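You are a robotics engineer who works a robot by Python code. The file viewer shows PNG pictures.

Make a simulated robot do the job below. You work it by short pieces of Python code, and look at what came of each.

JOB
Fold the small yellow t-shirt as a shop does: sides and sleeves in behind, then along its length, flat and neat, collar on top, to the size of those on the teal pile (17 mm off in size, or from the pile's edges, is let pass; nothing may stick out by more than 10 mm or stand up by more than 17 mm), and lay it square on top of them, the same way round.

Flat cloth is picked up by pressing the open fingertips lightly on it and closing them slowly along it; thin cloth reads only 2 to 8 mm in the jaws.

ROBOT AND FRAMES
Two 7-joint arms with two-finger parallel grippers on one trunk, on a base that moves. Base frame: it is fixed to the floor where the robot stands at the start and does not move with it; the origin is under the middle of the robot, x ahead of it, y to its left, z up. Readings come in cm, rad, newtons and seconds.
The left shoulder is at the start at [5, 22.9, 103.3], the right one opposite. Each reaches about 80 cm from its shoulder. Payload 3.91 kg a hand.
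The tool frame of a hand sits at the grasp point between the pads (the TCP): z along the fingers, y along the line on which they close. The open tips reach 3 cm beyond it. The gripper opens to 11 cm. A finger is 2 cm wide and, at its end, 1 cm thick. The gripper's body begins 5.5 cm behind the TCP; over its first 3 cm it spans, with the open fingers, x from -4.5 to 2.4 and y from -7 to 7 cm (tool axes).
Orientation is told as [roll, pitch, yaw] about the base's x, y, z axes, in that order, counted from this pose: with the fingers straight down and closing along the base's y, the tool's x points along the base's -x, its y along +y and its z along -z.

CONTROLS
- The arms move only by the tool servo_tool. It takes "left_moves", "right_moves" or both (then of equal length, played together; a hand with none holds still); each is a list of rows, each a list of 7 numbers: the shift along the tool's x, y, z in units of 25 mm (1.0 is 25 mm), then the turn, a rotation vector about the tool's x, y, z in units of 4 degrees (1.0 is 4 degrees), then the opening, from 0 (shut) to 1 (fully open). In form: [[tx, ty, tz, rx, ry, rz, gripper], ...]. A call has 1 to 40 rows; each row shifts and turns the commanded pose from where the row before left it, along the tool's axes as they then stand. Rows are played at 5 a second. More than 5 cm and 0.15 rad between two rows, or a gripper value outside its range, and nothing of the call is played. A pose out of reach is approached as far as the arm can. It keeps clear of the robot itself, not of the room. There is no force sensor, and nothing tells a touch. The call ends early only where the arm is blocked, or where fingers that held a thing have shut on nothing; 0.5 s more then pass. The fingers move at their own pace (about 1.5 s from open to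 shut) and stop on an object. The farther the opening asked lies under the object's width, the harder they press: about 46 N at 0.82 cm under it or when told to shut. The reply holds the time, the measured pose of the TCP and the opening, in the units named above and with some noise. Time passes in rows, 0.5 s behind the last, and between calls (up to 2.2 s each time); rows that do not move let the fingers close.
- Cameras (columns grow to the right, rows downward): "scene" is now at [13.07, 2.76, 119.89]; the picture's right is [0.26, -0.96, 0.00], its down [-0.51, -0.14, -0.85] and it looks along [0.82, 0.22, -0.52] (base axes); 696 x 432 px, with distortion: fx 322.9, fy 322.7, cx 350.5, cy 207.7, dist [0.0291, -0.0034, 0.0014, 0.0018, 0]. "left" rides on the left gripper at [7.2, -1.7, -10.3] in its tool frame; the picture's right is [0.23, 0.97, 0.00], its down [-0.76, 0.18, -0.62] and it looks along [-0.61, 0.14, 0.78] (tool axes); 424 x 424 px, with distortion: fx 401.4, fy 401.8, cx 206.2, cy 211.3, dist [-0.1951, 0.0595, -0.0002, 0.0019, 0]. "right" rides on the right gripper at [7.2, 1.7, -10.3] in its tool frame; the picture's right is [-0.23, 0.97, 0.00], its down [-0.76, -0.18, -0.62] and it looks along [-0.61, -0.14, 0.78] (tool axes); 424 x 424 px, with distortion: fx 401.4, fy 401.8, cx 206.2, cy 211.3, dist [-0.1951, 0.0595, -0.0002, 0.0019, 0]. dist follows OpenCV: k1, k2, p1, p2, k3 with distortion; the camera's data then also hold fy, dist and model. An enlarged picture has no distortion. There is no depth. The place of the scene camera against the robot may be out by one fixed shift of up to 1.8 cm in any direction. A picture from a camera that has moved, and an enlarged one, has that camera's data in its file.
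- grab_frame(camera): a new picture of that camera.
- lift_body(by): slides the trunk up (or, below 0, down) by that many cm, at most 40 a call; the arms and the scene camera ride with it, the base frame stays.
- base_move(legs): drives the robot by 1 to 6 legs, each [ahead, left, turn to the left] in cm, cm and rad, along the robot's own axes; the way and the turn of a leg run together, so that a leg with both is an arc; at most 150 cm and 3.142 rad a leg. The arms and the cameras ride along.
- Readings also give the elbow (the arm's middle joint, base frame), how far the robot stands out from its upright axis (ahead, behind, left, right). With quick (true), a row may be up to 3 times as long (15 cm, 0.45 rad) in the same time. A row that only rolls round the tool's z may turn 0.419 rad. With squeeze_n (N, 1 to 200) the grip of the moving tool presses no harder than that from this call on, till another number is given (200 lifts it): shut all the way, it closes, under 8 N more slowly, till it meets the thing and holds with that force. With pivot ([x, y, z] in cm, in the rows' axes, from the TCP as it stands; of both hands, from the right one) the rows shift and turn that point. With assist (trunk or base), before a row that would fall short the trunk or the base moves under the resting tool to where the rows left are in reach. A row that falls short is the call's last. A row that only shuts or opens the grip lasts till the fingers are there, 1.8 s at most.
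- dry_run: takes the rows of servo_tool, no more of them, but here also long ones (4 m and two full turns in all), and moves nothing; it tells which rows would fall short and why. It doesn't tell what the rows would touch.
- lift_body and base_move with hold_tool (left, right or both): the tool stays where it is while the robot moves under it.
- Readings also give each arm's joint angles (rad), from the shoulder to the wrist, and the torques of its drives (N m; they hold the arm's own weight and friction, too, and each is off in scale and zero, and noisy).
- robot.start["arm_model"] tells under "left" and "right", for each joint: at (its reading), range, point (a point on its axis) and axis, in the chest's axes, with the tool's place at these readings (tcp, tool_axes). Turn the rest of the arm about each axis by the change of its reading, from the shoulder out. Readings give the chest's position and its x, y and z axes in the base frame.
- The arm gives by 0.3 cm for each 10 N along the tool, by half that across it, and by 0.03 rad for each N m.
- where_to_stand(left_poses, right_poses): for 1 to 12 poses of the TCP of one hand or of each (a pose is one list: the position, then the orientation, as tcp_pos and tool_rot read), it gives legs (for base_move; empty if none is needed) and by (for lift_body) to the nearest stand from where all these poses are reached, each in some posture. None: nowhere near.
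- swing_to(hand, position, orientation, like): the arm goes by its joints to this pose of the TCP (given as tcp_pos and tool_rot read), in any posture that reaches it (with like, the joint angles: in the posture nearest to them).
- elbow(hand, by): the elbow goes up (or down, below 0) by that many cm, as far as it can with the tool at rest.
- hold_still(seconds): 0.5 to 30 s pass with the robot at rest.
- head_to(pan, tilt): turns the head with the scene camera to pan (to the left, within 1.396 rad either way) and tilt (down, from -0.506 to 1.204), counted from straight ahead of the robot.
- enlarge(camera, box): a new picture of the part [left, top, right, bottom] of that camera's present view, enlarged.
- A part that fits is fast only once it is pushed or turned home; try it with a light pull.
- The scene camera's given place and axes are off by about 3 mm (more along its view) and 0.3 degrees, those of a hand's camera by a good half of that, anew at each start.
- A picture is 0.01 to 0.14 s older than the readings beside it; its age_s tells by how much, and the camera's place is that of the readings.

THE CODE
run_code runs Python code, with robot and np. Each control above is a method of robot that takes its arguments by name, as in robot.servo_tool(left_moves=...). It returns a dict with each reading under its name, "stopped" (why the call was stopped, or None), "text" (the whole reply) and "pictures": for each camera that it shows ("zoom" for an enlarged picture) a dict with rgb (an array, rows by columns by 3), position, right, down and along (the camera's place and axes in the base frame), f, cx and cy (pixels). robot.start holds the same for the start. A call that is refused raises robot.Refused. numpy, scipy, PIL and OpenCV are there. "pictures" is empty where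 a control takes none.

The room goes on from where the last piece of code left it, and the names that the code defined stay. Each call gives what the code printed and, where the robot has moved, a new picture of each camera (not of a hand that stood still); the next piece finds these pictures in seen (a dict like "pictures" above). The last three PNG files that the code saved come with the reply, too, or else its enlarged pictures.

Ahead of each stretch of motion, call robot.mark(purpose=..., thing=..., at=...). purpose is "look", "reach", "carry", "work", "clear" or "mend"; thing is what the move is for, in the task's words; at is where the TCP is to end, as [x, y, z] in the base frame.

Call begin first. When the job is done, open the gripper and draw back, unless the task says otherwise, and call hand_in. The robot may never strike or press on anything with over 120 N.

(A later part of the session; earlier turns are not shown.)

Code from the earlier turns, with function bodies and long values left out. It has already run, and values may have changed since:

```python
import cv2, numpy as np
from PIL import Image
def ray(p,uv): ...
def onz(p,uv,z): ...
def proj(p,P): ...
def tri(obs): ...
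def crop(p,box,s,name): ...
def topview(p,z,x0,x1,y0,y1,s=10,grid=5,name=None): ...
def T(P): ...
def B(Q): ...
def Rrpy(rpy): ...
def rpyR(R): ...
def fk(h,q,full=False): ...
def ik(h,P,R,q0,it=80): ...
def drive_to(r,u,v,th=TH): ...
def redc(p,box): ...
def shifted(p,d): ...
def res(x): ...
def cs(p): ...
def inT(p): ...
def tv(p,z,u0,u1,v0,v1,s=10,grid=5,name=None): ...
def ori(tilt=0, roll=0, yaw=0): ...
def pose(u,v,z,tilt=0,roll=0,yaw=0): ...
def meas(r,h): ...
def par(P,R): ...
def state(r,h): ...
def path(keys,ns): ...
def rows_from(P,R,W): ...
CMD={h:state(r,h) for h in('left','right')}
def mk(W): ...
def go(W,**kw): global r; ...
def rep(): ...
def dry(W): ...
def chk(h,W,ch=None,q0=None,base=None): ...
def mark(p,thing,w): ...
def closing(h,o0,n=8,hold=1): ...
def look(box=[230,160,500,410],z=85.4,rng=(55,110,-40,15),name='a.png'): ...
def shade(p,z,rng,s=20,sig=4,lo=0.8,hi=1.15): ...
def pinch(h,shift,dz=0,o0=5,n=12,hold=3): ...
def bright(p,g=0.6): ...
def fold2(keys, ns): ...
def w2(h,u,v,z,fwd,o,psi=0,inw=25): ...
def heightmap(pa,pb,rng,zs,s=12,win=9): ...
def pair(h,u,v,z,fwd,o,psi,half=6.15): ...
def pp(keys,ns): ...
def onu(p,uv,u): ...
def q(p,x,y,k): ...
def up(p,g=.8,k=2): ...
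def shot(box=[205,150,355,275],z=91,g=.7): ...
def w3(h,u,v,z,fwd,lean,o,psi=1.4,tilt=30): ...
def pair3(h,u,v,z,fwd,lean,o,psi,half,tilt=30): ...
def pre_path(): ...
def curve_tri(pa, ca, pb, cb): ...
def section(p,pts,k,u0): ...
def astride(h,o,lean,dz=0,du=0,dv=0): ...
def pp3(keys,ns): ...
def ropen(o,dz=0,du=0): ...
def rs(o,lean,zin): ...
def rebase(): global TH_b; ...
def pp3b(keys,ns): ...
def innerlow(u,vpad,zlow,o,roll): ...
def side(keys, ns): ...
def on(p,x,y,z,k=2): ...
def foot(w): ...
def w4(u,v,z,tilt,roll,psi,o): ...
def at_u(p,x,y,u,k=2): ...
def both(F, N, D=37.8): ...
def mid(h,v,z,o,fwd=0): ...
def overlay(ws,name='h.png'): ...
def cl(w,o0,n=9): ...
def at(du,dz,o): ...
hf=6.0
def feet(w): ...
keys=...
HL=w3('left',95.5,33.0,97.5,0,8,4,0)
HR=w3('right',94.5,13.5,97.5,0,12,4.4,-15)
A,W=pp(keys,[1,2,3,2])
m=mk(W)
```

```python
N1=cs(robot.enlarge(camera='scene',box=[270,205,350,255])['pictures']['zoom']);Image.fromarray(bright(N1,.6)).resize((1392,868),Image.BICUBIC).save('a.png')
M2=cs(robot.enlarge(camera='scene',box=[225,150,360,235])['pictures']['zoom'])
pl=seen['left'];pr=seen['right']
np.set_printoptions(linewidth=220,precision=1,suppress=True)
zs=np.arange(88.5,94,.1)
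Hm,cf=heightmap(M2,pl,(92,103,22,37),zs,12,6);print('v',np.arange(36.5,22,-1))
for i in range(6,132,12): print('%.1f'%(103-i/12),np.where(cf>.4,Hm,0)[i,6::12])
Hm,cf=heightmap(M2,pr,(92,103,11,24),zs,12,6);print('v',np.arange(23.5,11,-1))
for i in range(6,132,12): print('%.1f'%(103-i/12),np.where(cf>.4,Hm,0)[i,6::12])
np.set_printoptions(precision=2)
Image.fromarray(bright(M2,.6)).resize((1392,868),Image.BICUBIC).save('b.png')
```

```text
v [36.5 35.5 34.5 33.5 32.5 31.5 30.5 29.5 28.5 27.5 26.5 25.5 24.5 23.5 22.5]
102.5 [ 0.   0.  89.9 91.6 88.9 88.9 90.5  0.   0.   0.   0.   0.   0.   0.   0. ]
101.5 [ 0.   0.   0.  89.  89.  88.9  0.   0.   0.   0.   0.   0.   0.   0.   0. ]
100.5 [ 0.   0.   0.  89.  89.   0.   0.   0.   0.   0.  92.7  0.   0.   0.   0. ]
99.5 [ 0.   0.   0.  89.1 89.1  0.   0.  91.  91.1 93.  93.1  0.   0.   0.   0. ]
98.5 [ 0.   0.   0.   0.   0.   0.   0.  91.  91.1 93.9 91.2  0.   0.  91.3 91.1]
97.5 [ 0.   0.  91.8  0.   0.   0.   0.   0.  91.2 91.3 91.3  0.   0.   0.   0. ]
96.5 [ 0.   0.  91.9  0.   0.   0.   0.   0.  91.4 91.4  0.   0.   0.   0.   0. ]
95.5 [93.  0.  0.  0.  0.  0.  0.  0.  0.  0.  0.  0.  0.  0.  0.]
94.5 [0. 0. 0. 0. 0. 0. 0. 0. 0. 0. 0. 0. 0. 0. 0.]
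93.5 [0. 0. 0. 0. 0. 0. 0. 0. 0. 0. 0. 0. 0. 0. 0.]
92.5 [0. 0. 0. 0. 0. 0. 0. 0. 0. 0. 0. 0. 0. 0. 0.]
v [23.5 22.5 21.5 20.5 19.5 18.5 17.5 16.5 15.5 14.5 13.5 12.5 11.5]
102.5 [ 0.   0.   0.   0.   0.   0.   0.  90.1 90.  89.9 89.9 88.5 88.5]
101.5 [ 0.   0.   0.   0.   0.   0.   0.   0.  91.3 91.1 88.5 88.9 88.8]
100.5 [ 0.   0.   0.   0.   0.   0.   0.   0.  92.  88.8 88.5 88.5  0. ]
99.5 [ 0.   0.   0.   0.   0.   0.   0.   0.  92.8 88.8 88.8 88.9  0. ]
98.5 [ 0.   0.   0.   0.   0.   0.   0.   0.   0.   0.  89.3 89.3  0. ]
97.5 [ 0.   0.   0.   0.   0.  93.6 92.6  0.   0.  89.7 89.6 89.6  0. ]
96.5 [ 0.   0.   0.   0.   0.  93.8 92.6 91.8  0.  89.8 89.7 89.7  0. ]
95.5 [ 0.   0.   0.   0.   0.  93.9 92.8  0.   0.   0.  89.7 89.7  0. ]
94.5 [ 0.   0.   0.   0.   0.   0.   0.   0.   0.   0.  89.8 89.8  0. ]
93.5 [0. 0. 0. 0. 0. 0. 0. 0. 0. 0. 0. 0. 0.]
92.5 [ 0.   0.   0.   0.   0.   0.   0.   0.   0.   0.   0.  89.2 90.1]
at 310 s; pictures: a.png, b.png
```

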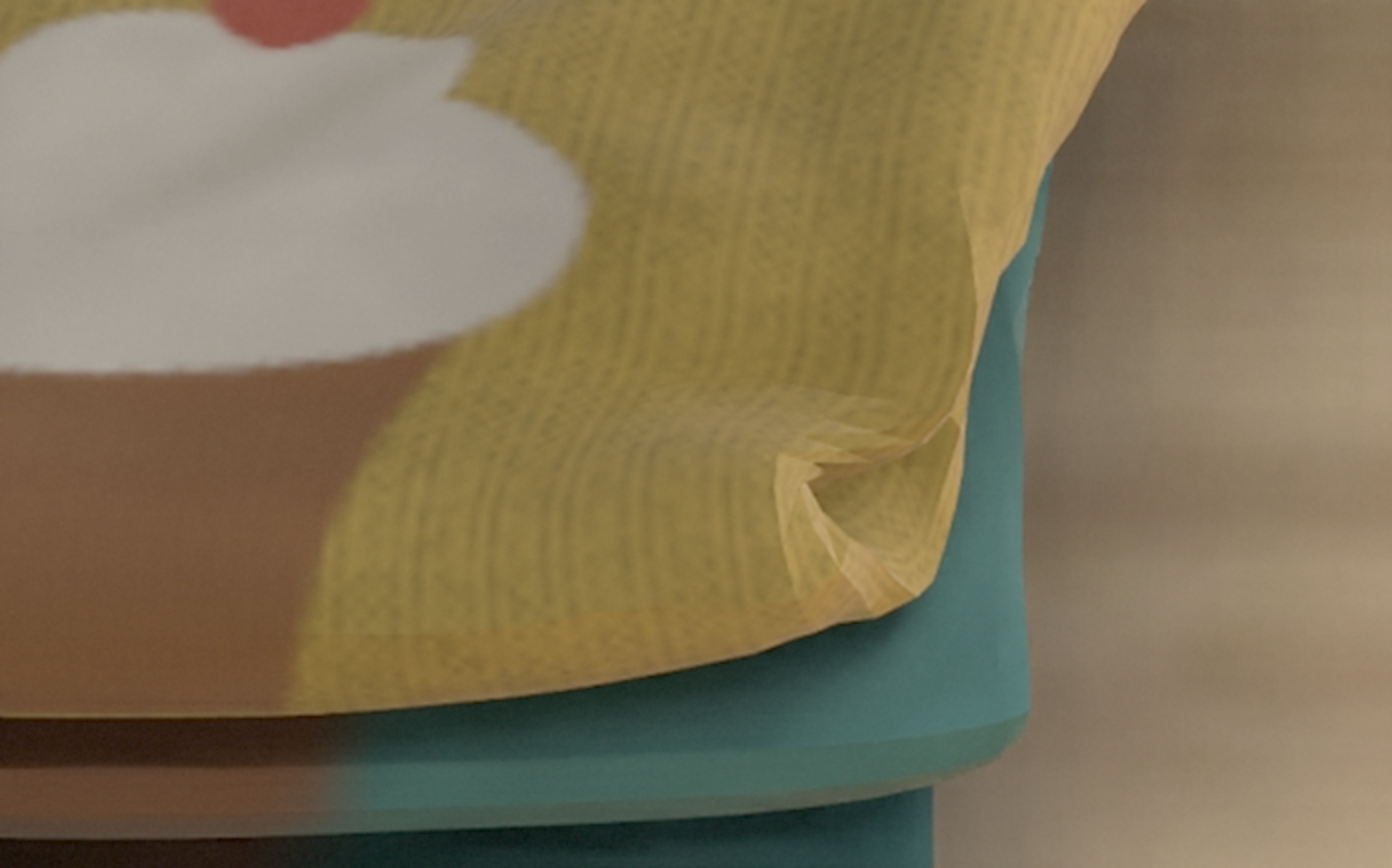

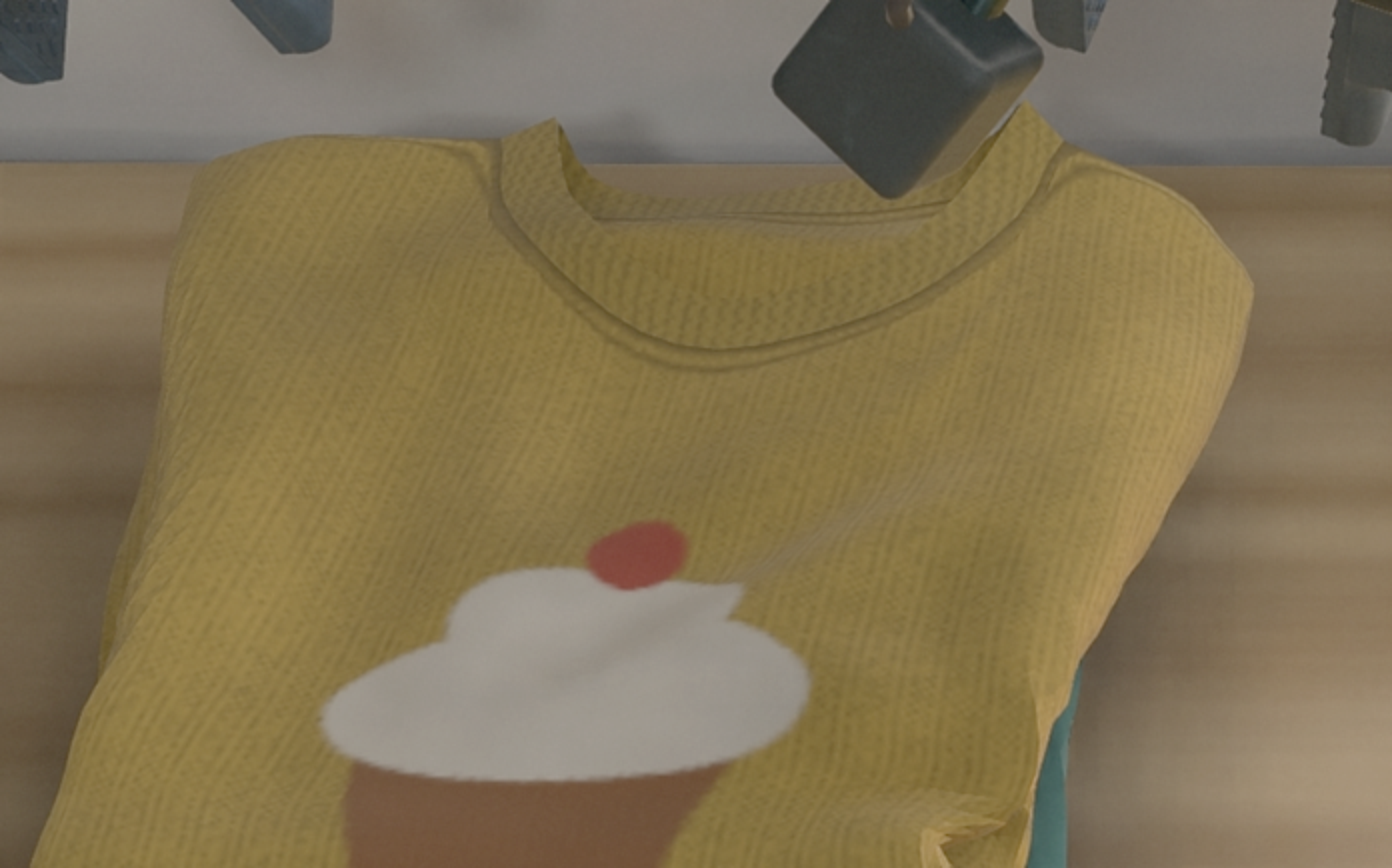

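```python
for a in[(548,147),(520,190),(305,160),(410,190)]: print(a,[np.round(on(pl,*a,z),1).tolist() for z in(89.6,91,92)])
GL=w3('left',99.1,31.45,90.5,0,0,3.8,3);HR2=w3('right',96.8,15.6,95,0,14,4.4,-15)
print(feet(GL).round(1).tolist())
W={'left':path([CMD['left'],GL+[-0.6,0.2,3.2,0,0,0,0],GL+[0,0,0.9,0,0,0,0],GL],[3,3,2]),'right':path([CMD['right'],HR2],[8])}
t=robot.dry_run(**mk(W))['text'];print(t)
if 'every row' in t:
    mark('mend','small yellow t-shirt: left shoulder',GL);go(W);overlay({})
```

```text
(548, 147) [[98.7, 35.5, 89.6], [97.3, 35.2, 91.0], [96.2, 35.0, 92.0]]
(520, 190) [[100.7, 35.3, 89.6], [99.1, 35.1, 91.0], [98.0, 34.9, 92.0]]
(305, 160) [[102.6, 28.8, 89.6], [100.9, 29.2, 91.0], [99.6, 29.4, 92.0]]
(410, 190) [[102.4, 32.2, 89.6], [100.7, 32.3, 91.0], [99.4, 32.3, 92.0]]
[[100.1, 29.6, 91.0], [98.3, 29.5, 90.0], [98.4, 28.5, 90.0], [100.1, 28.6, 91.0], [99.9, 33.4, 91.0], [98.1, 33.3, 90.0], [98.1, 34.3, 90.0], [99.8, 34.4, 91.0]]
every row is in reach
t 312.3 stopped None
left [98.99 31.39 90.51 29.87  1.65  3.5   3.71] dev [-0.11 -0.06  0.01 -0.09 -0.08  0.04] tq [15.86 -0.35  3.81 -1.48 -0.24 -0.09  0.08]
right [ 96.74  15.6   94.98  32.69   4.89 -17.38   4.35] dev [-0.06  0.   -0.02  0.2  -0.08 -0.05] tq [17.38 -0.41  4.84  0.23 -0.47 -0.24  0.11]
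at 312 s; pictures: scene, right, left, h.png
```

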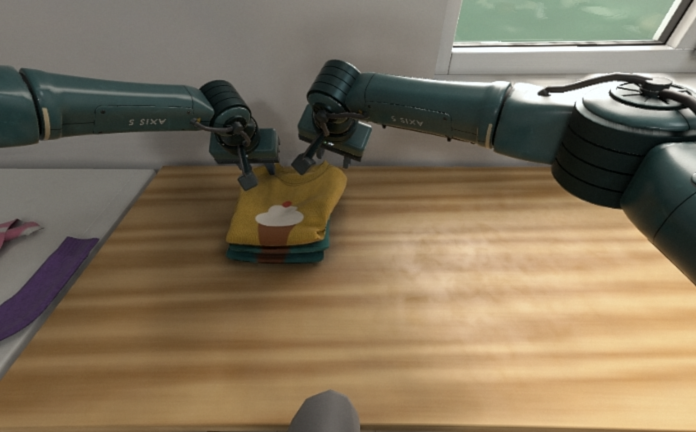

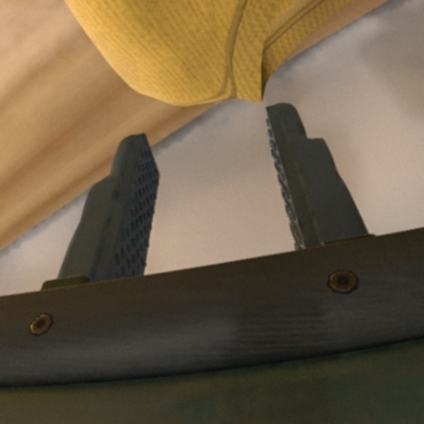

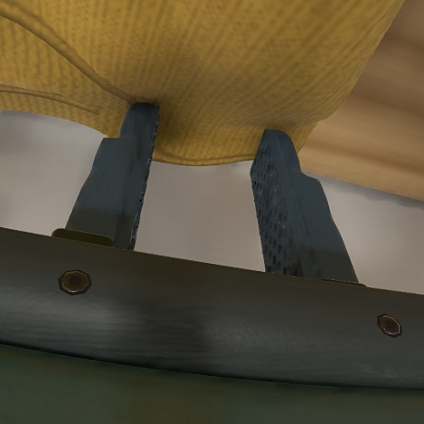

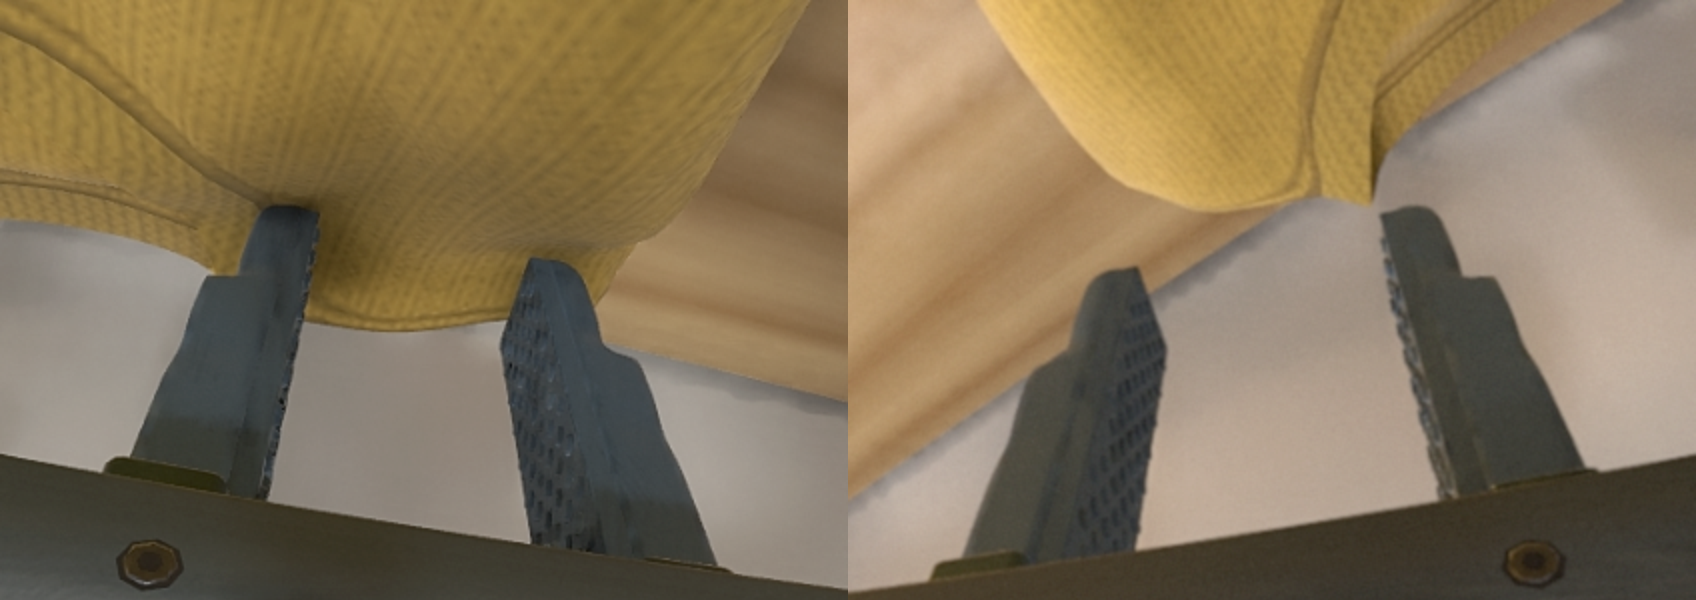

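```python
GL2=GL+[0,0,-0.3,0,0,0,0]
rows=np.vstack([GL2,cl(GL2,3.8,6)])
go({'left':rows})
overlay({})
Z=shot([205,150,355,275],91)
```

```text
t 315.5 stopped None
left [99.01 31.44 90.29 30.3   2.08  3.62  0.31] dev [-0.09 -0.01  0.09  0.35  0.34  0.16] tq [14.35 -0.14  3.63 -1.26 -0.01 -0.02  0.05]
right [ 96.71  15.6   94.99  32.69   4.89 -17.38   4.35] dev [-0.09 -0.   -0.01  0.2  -0.08 -0.05] tq [17.57 -0.62  4.9  -0.07 -0.41 -0.27  0.07]
at 316 s; pictures: scene, left, h.png, b.png, a.png
```

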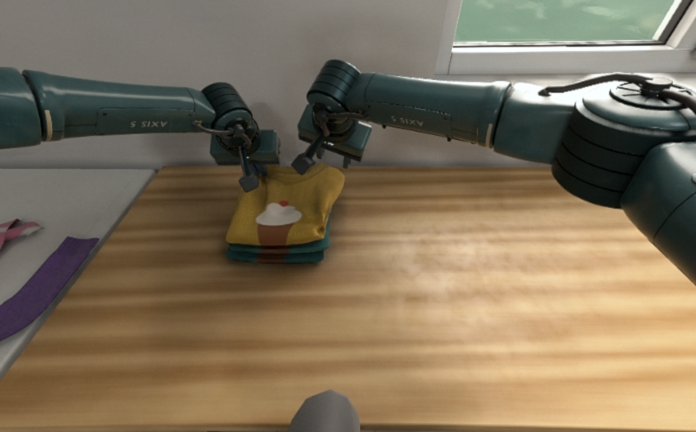

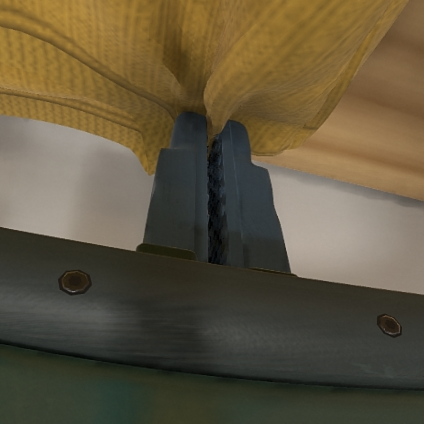

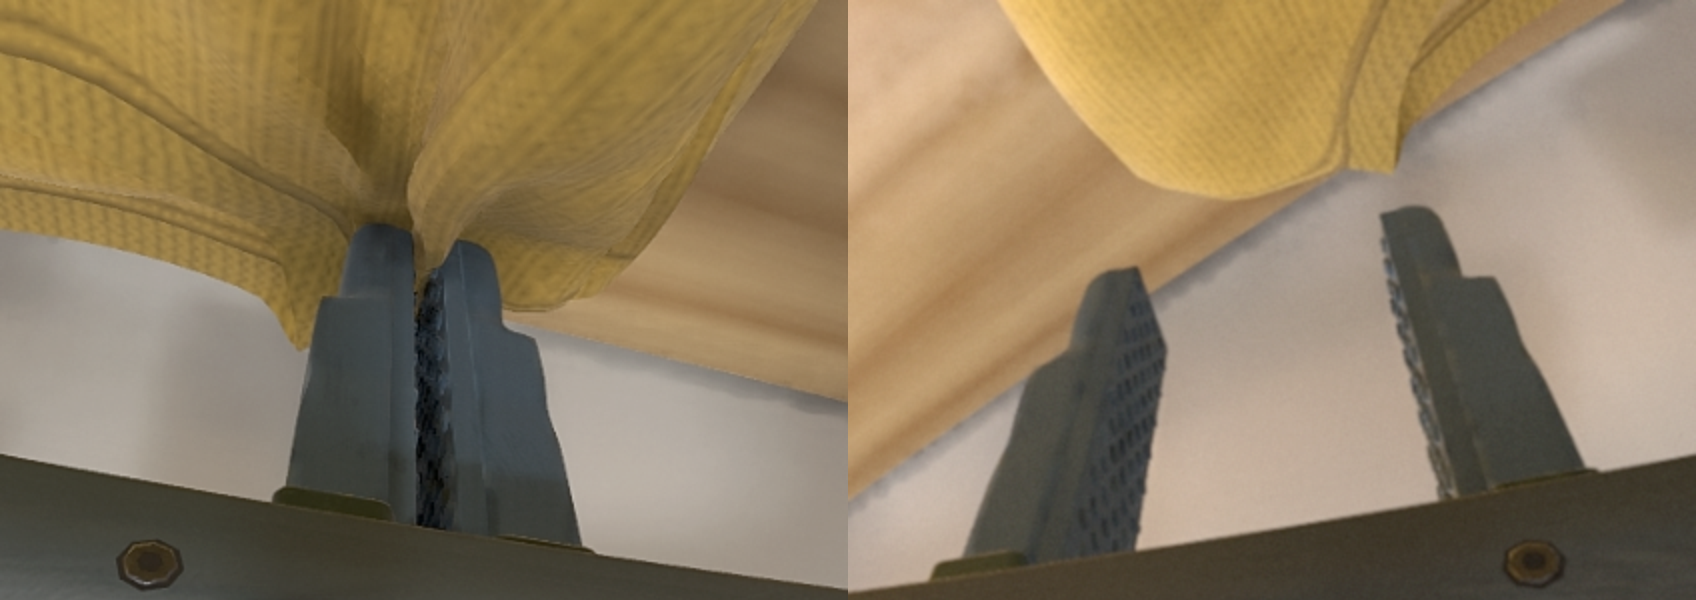

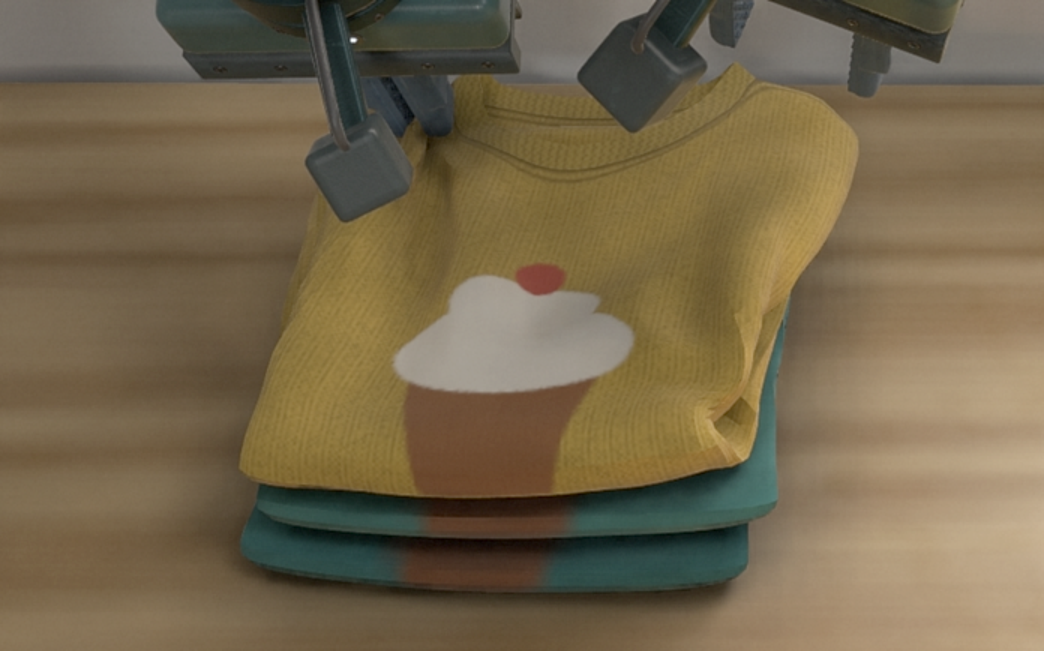

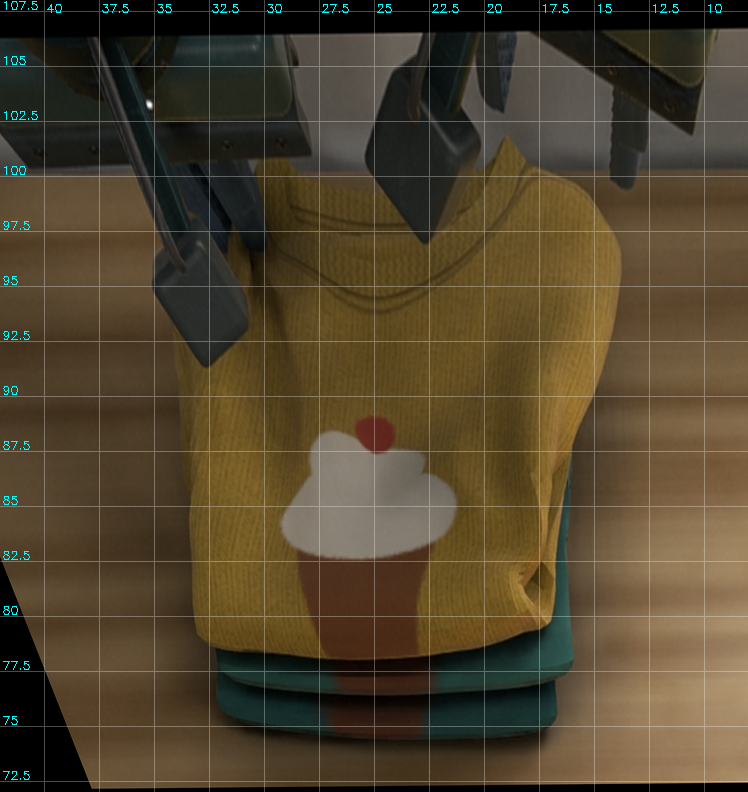

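```python
M3=cs(robot.enlarge(camera='scene',box=[285,150,365,200])['pictures']['zoom']);Image.fromarray(bright(M3,.6)).resize((1392,868),Image.BICUBIC).save('a.png')
pr=robot.enlarge(camera='right',box=[70,0,330,260])['pictures']['zoom'];Image.fromarray(up(pr,.8)).save('b.png')
np.set_printoptions(linewidth=220,precision=1,suppress=True)
Hm,cf=heightmap(M3,pr,(92,103,11,24),zs,16,7);print('v',np.arange(23.5,11,-1))
for i in range(8,176,16): print('%.1f'%(103-i/16),np.where(cf>.3,Hm,0)[i,8::16])
np.set_printoptions(precision=2)
```

```text
v [23.5 22.5 21.5 20.5 19.5 18.5 17.5 16.5 15.5 14.5 13.5 12.5 11.5]
102.5 [ 0.   0.   0.   0.   0.   0.  89.1 89.7 89.7  0.   0.  88.5  0. ]
101.5 [ 0.   0.   0.   0.   0.   0.   0.  88.6 90.9  0.   0.  88.7 89. ]
100.5 [ 0.   0.   0.   0.   0.   0.   0.  88.6 89.7 89.8  0.   0.   0. ]
99.5 [ 0.   0.   0.   0.  92.1 91.7  0.  88.6 89.6 89.9 89.5  0.   0. ]
98.5 [ 0.   0.   0.   0.  92.3 91.8  0.  93.1 93.  89.7 89.7  0.  91. ]
97.5 [ 0.   0.   0.  91.8 92.  91.9 91.5 93.9 93.9 89.7 89.7  0.   0. ]
96.5 [ 0.   0.   0.   0.  92.1 91.9 91.6  0.   0.  89.8 89.8  0.   0. ]
95.5 [ 0.   0.   0.   0.  92.2 91.9  0.   0.   0.  89.9 89.9  0.   0. ]
94.5 [ 0.  0.  0.  0.  0.  0. 92.  0.  0. 90. 90.  0.  0.]
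93.5 [ 0.   0.   0.   0.   0.   0.   0.  92.   0.  90.1  0.   0.   0. ]
92.5 [0. 0. 0. 0. 0. 0. 0. 0. 0. 0. 0. 0. 0.]
at 316 s; pictures: a.png, b.png
```

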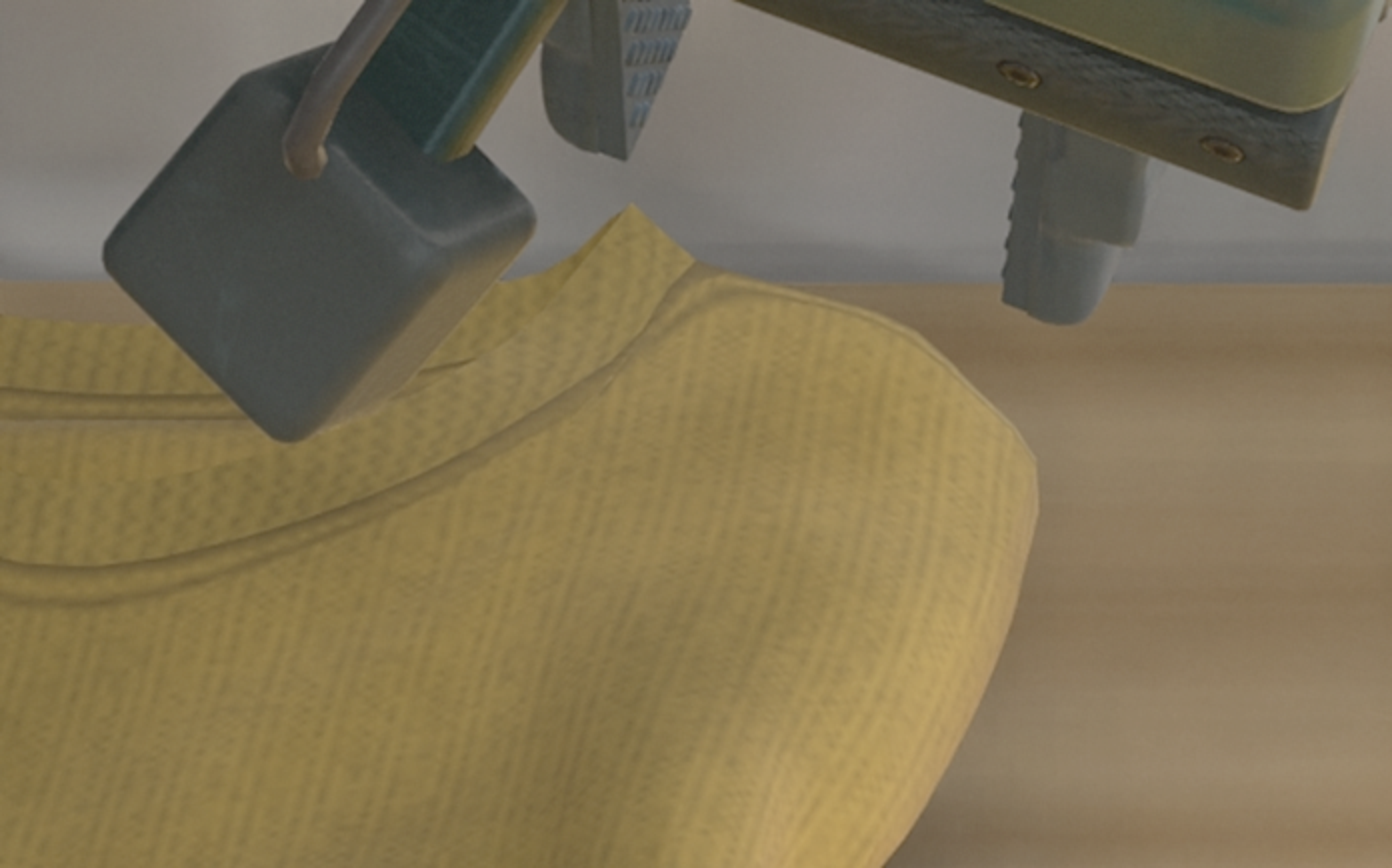

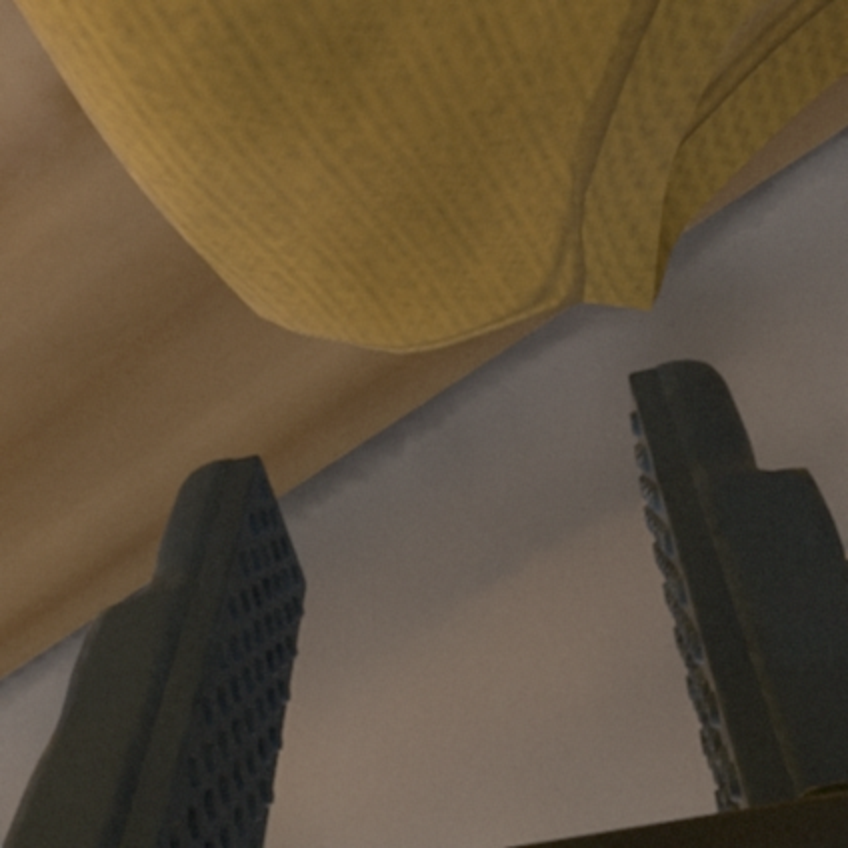

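```python
for n,a,b in[('collar base',(695,260),(583,302)),('kink',(912,328),(402,351)),('corner',(1035,462),(258,315)),('tip',(632,204),(652,309))]:
    X,e=tri([q(M3,*a,2),q(pr,*b,2)]);print(n,T(X),np.round(e,1))
def inner(o,lean,P,psi=-12):
    # right hand: P = middle of the inner finger's tip face edge
    w=w3('right',0,0,0,0,lean,o,psi);R=ori(*w[3:6]);y=T(R[:,1])-T(np.zeros(3));y=y*np.sign(y[1])
    w[:3]=np.array(P)-y*max(o,0.4)/2;return w
PI=np.array([98.15,18.3,91.25])
GR=inner(5.1,12,PI);print(GR,feet(GR).round(1).tolist())
LL=w3('left',99.1,31.45,90.9,0,14,0,3)
W={'right':path([CMD['right'],GR+[-0.2,0,1.6,0,0,0,0],GR],[3,3]),'left':path([CMD['left'],LL],[6])}
t=robot.dry_run(**mk(W))['text'];print(t)
if 'every row' in t:
    mark('mend','small yellow t-shirt: right shoulder',GR);go(W);overlay({})
    M3=cs(robot.enlarge(camera='scene',box=[285,150,365,200])['pictures']['zoom']);Image.fromarray(bright(M3,.6)).resize((1044,651),Image.BICUBIC).save('a.png')
```

```text
collar base [100.02  18.05  91.35] [3.5 2.8]
kink [98.93 15.38 91.12] [4.6 3.6]
corner [97.59 13.88 90.14] [4.3 3.6]
tip [101.35  18.91  91.24] [3.9 2.9]
[ 97.63  15.86  90.72  31.77   4.87 -13.84   5.1 ] [[97.9, 13.1, 90.7], [96.3, 13.7, 89.7], [96.1, 12.7, 89.5], [97.7, 12.2, 90.5], [99.0, 18.0, 91.7], [97.3, 18.6, 90.8], [97.5, 19.5, 91.0], [99.2, 19.0, 91.9]]
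every row is in reach
t 317.2 stopped None
left [ 99.04  31.45  90.89  30.52 -11.88   3.62   0.31] dev [-0.06  0.   -0.01 -0.16  0.41  0.24] tq [15.73 -0.9   5.07 -1.56  0.05 -0.34  0.03]
right [ 97.6   15.92  90.68  31.96   5.11 -13.79   4.96] dev [-0.03  0.06 -0.03  0.19  0.24  0.05] tq [17.31 -1.48  4.58  0.13 -0.35 -0.29  0.05]
at 317 s; pictures: scene, right, left, h.png, a.png
```

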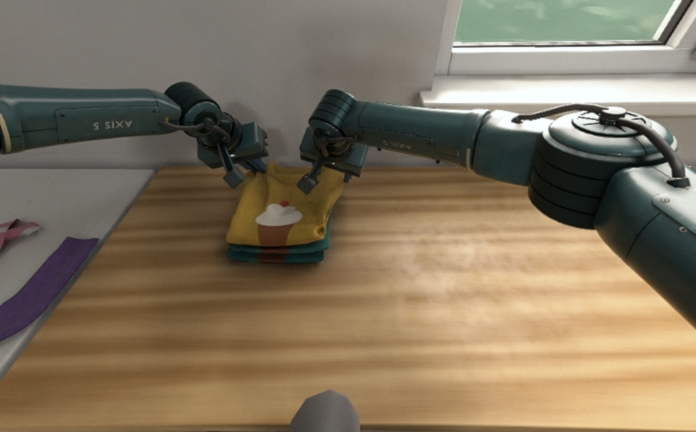

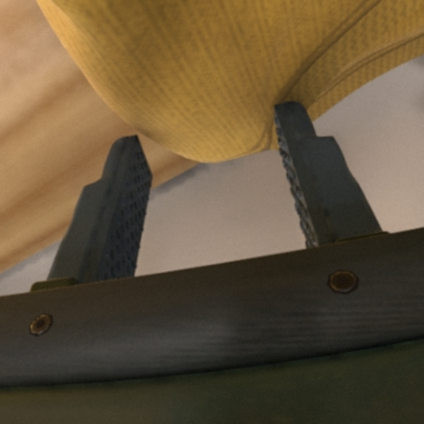

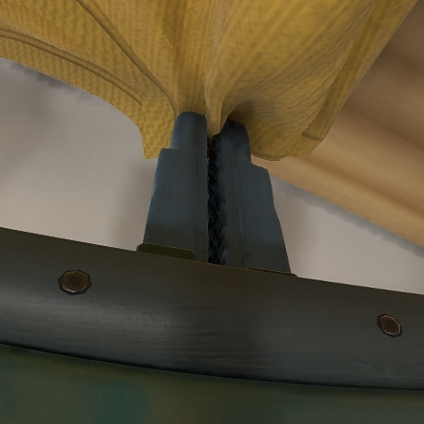

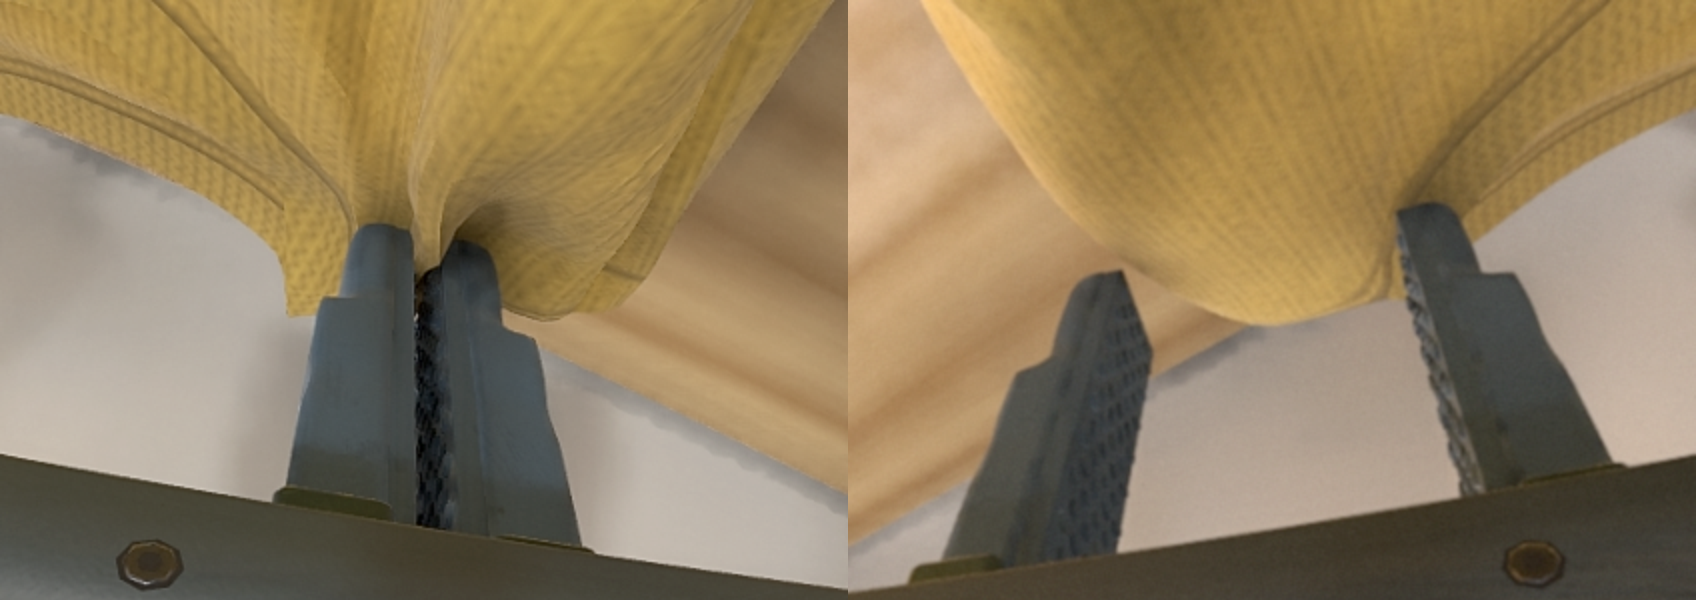

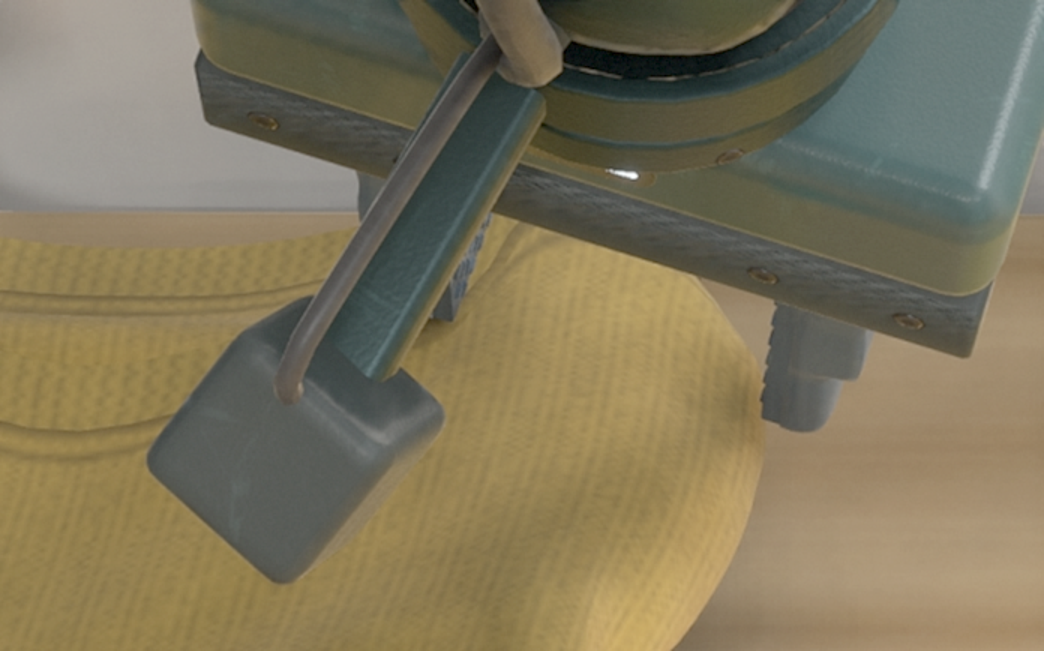

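```python
rows=[inner(o,le,PI+[0,0,dz]) for o,le,dz in[(5.0,14,-0.2),(4.4,15,-0.3),(3.8,16,-0.3),(3.2,17,-0.3),(2.6,18,-0.3),(2.0,18,-0.25),(1.5,18,-0.2),(0,18,-0.15),(0,18,-0.15)]]
go({'right':np.array(rows)});overlay({})
Z=shot([205,150,355,275],91)
```

```text
t 319.4 stopped None
left [ 99.03  31.44  90.87  30.52 -11.88   3.62   0.31] dev [-0.07 -0.01 -0.03 -0.16  0.41  0.24] tq [16.   -0.38  5.03 -1.2  -0.01 -0.43  0.07]
right [ 98.06  18.17  91.05  33.08  10.9  -13.69   0.85] dev [-0.05  0.06  0.01  0.07  0.06 -0.05] tq [17.68 -1.83  4.64  0.22 -0.27 -0.35  0.06]
at 320 s; pictures: scene, right, h.png, b.png, a.png
```

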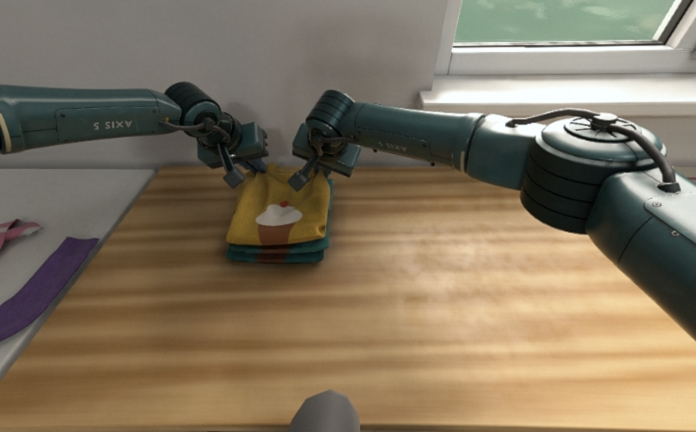

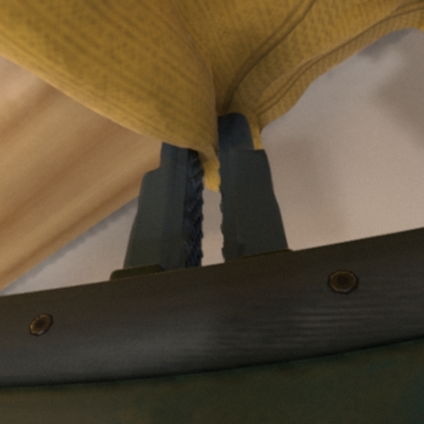

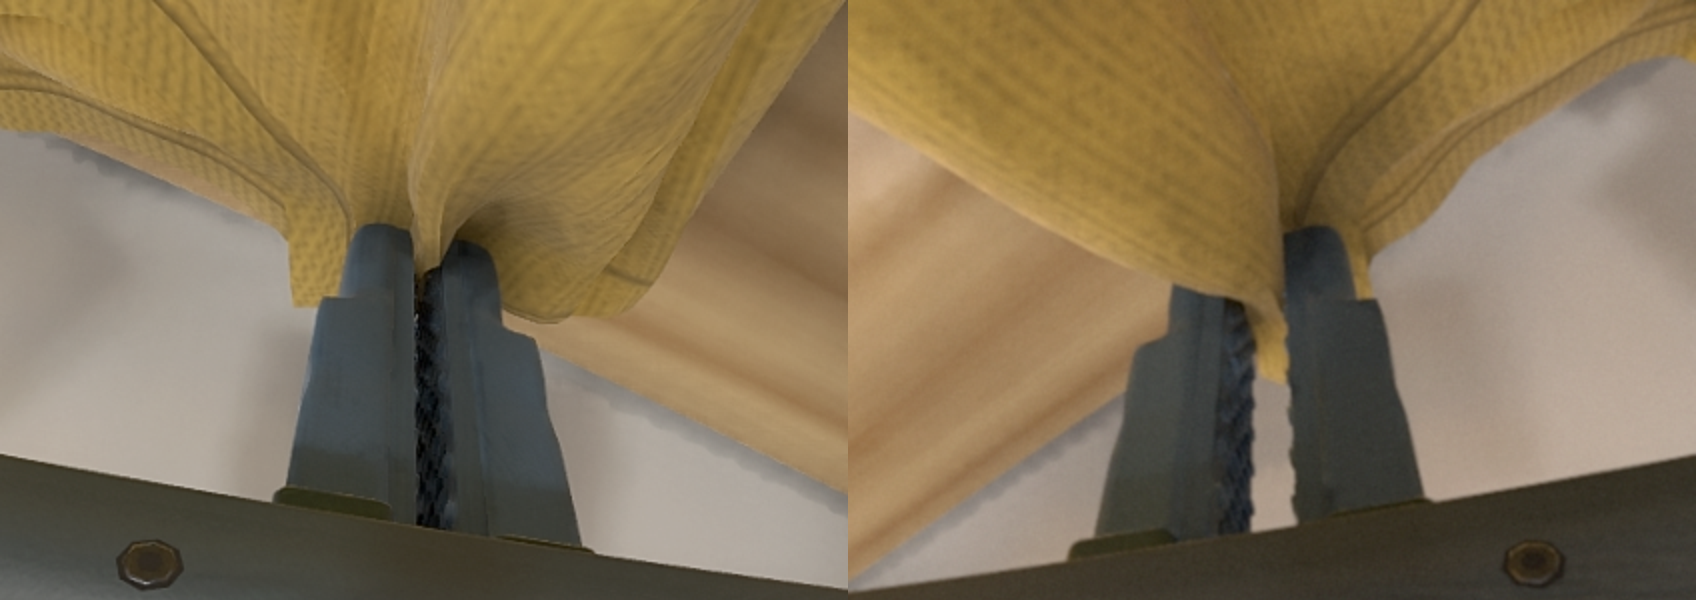

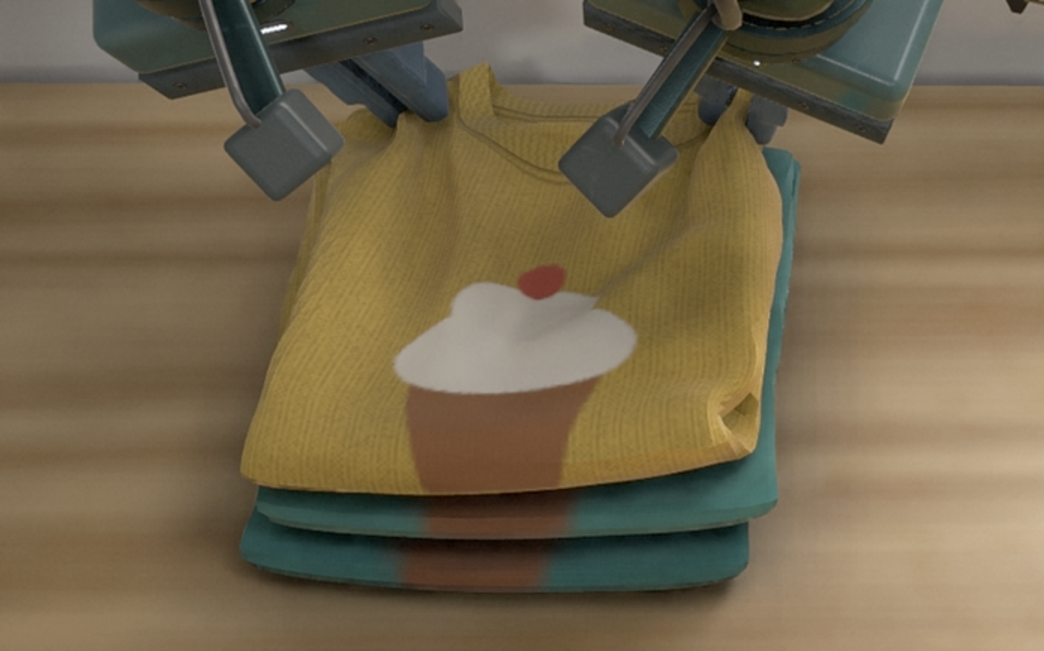

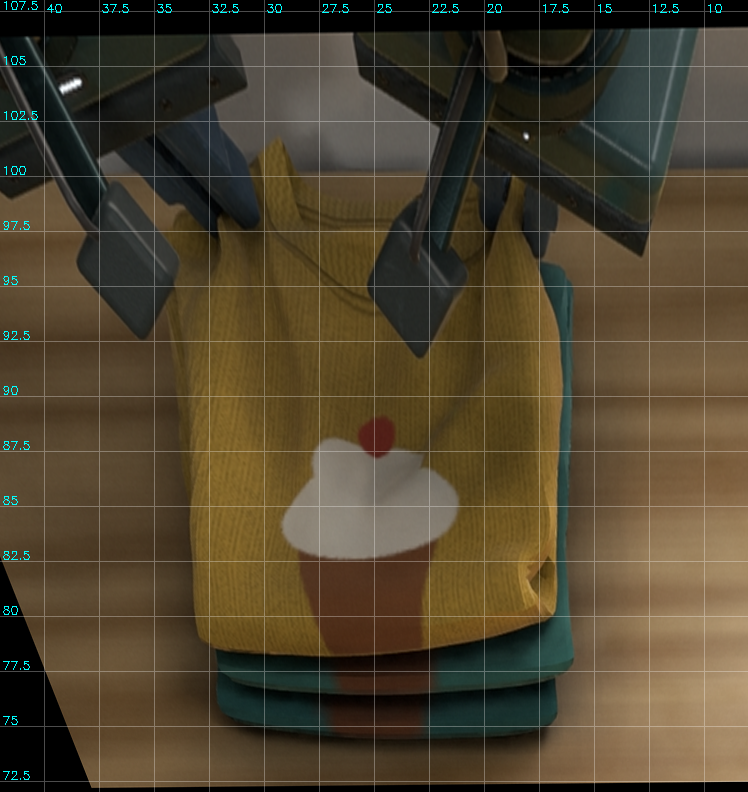

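```python
L1=w3('left',96.6,31.5,96.2,0,24,0,2);R1=w3('right',95.9,18.0,96.4,0,24,0,-6)
W={'left':path([CMD['left'],L1],[7]),'right':path([CMD['right'],R1],[7])}
t=robot.dry_run(**mk(W))['text'];print(t)
if 'every row' in t:
    mark('mend','small yellow t-shirt: raise the collar half',L1);go(W);overlay({})
    c=robot.enlarge(camera='scene',box=[205,135,375,275])['pictures']['zoom'];Image.fromarray(bright(c,.6)).resize((1392,868),Image.BICUBIC).save('a.png')
```

```text
every row is in reach
t 322.1 stopped None
left [ 96.51  31.49  96.19  30.84 -22.85   2.17   0.31] dev [-0.09 -0.01 -0.01  0.04  0.07  0.04] tq [15.17 -0.38  5.47 -0.58 -0.05 -0.61  0.13]
right [95.91 17.96 96.38 32.11 20.45 -6.59  0.85] dev [ 0.01 -0.04 -0.02 -0.17 -0.2  -0.1 ] tq [17.36 -1.17  5.77  0.25 -0.31 -0.53  0.02]
at 323 s; pictures: scene, right, left, h.png, a.png
```

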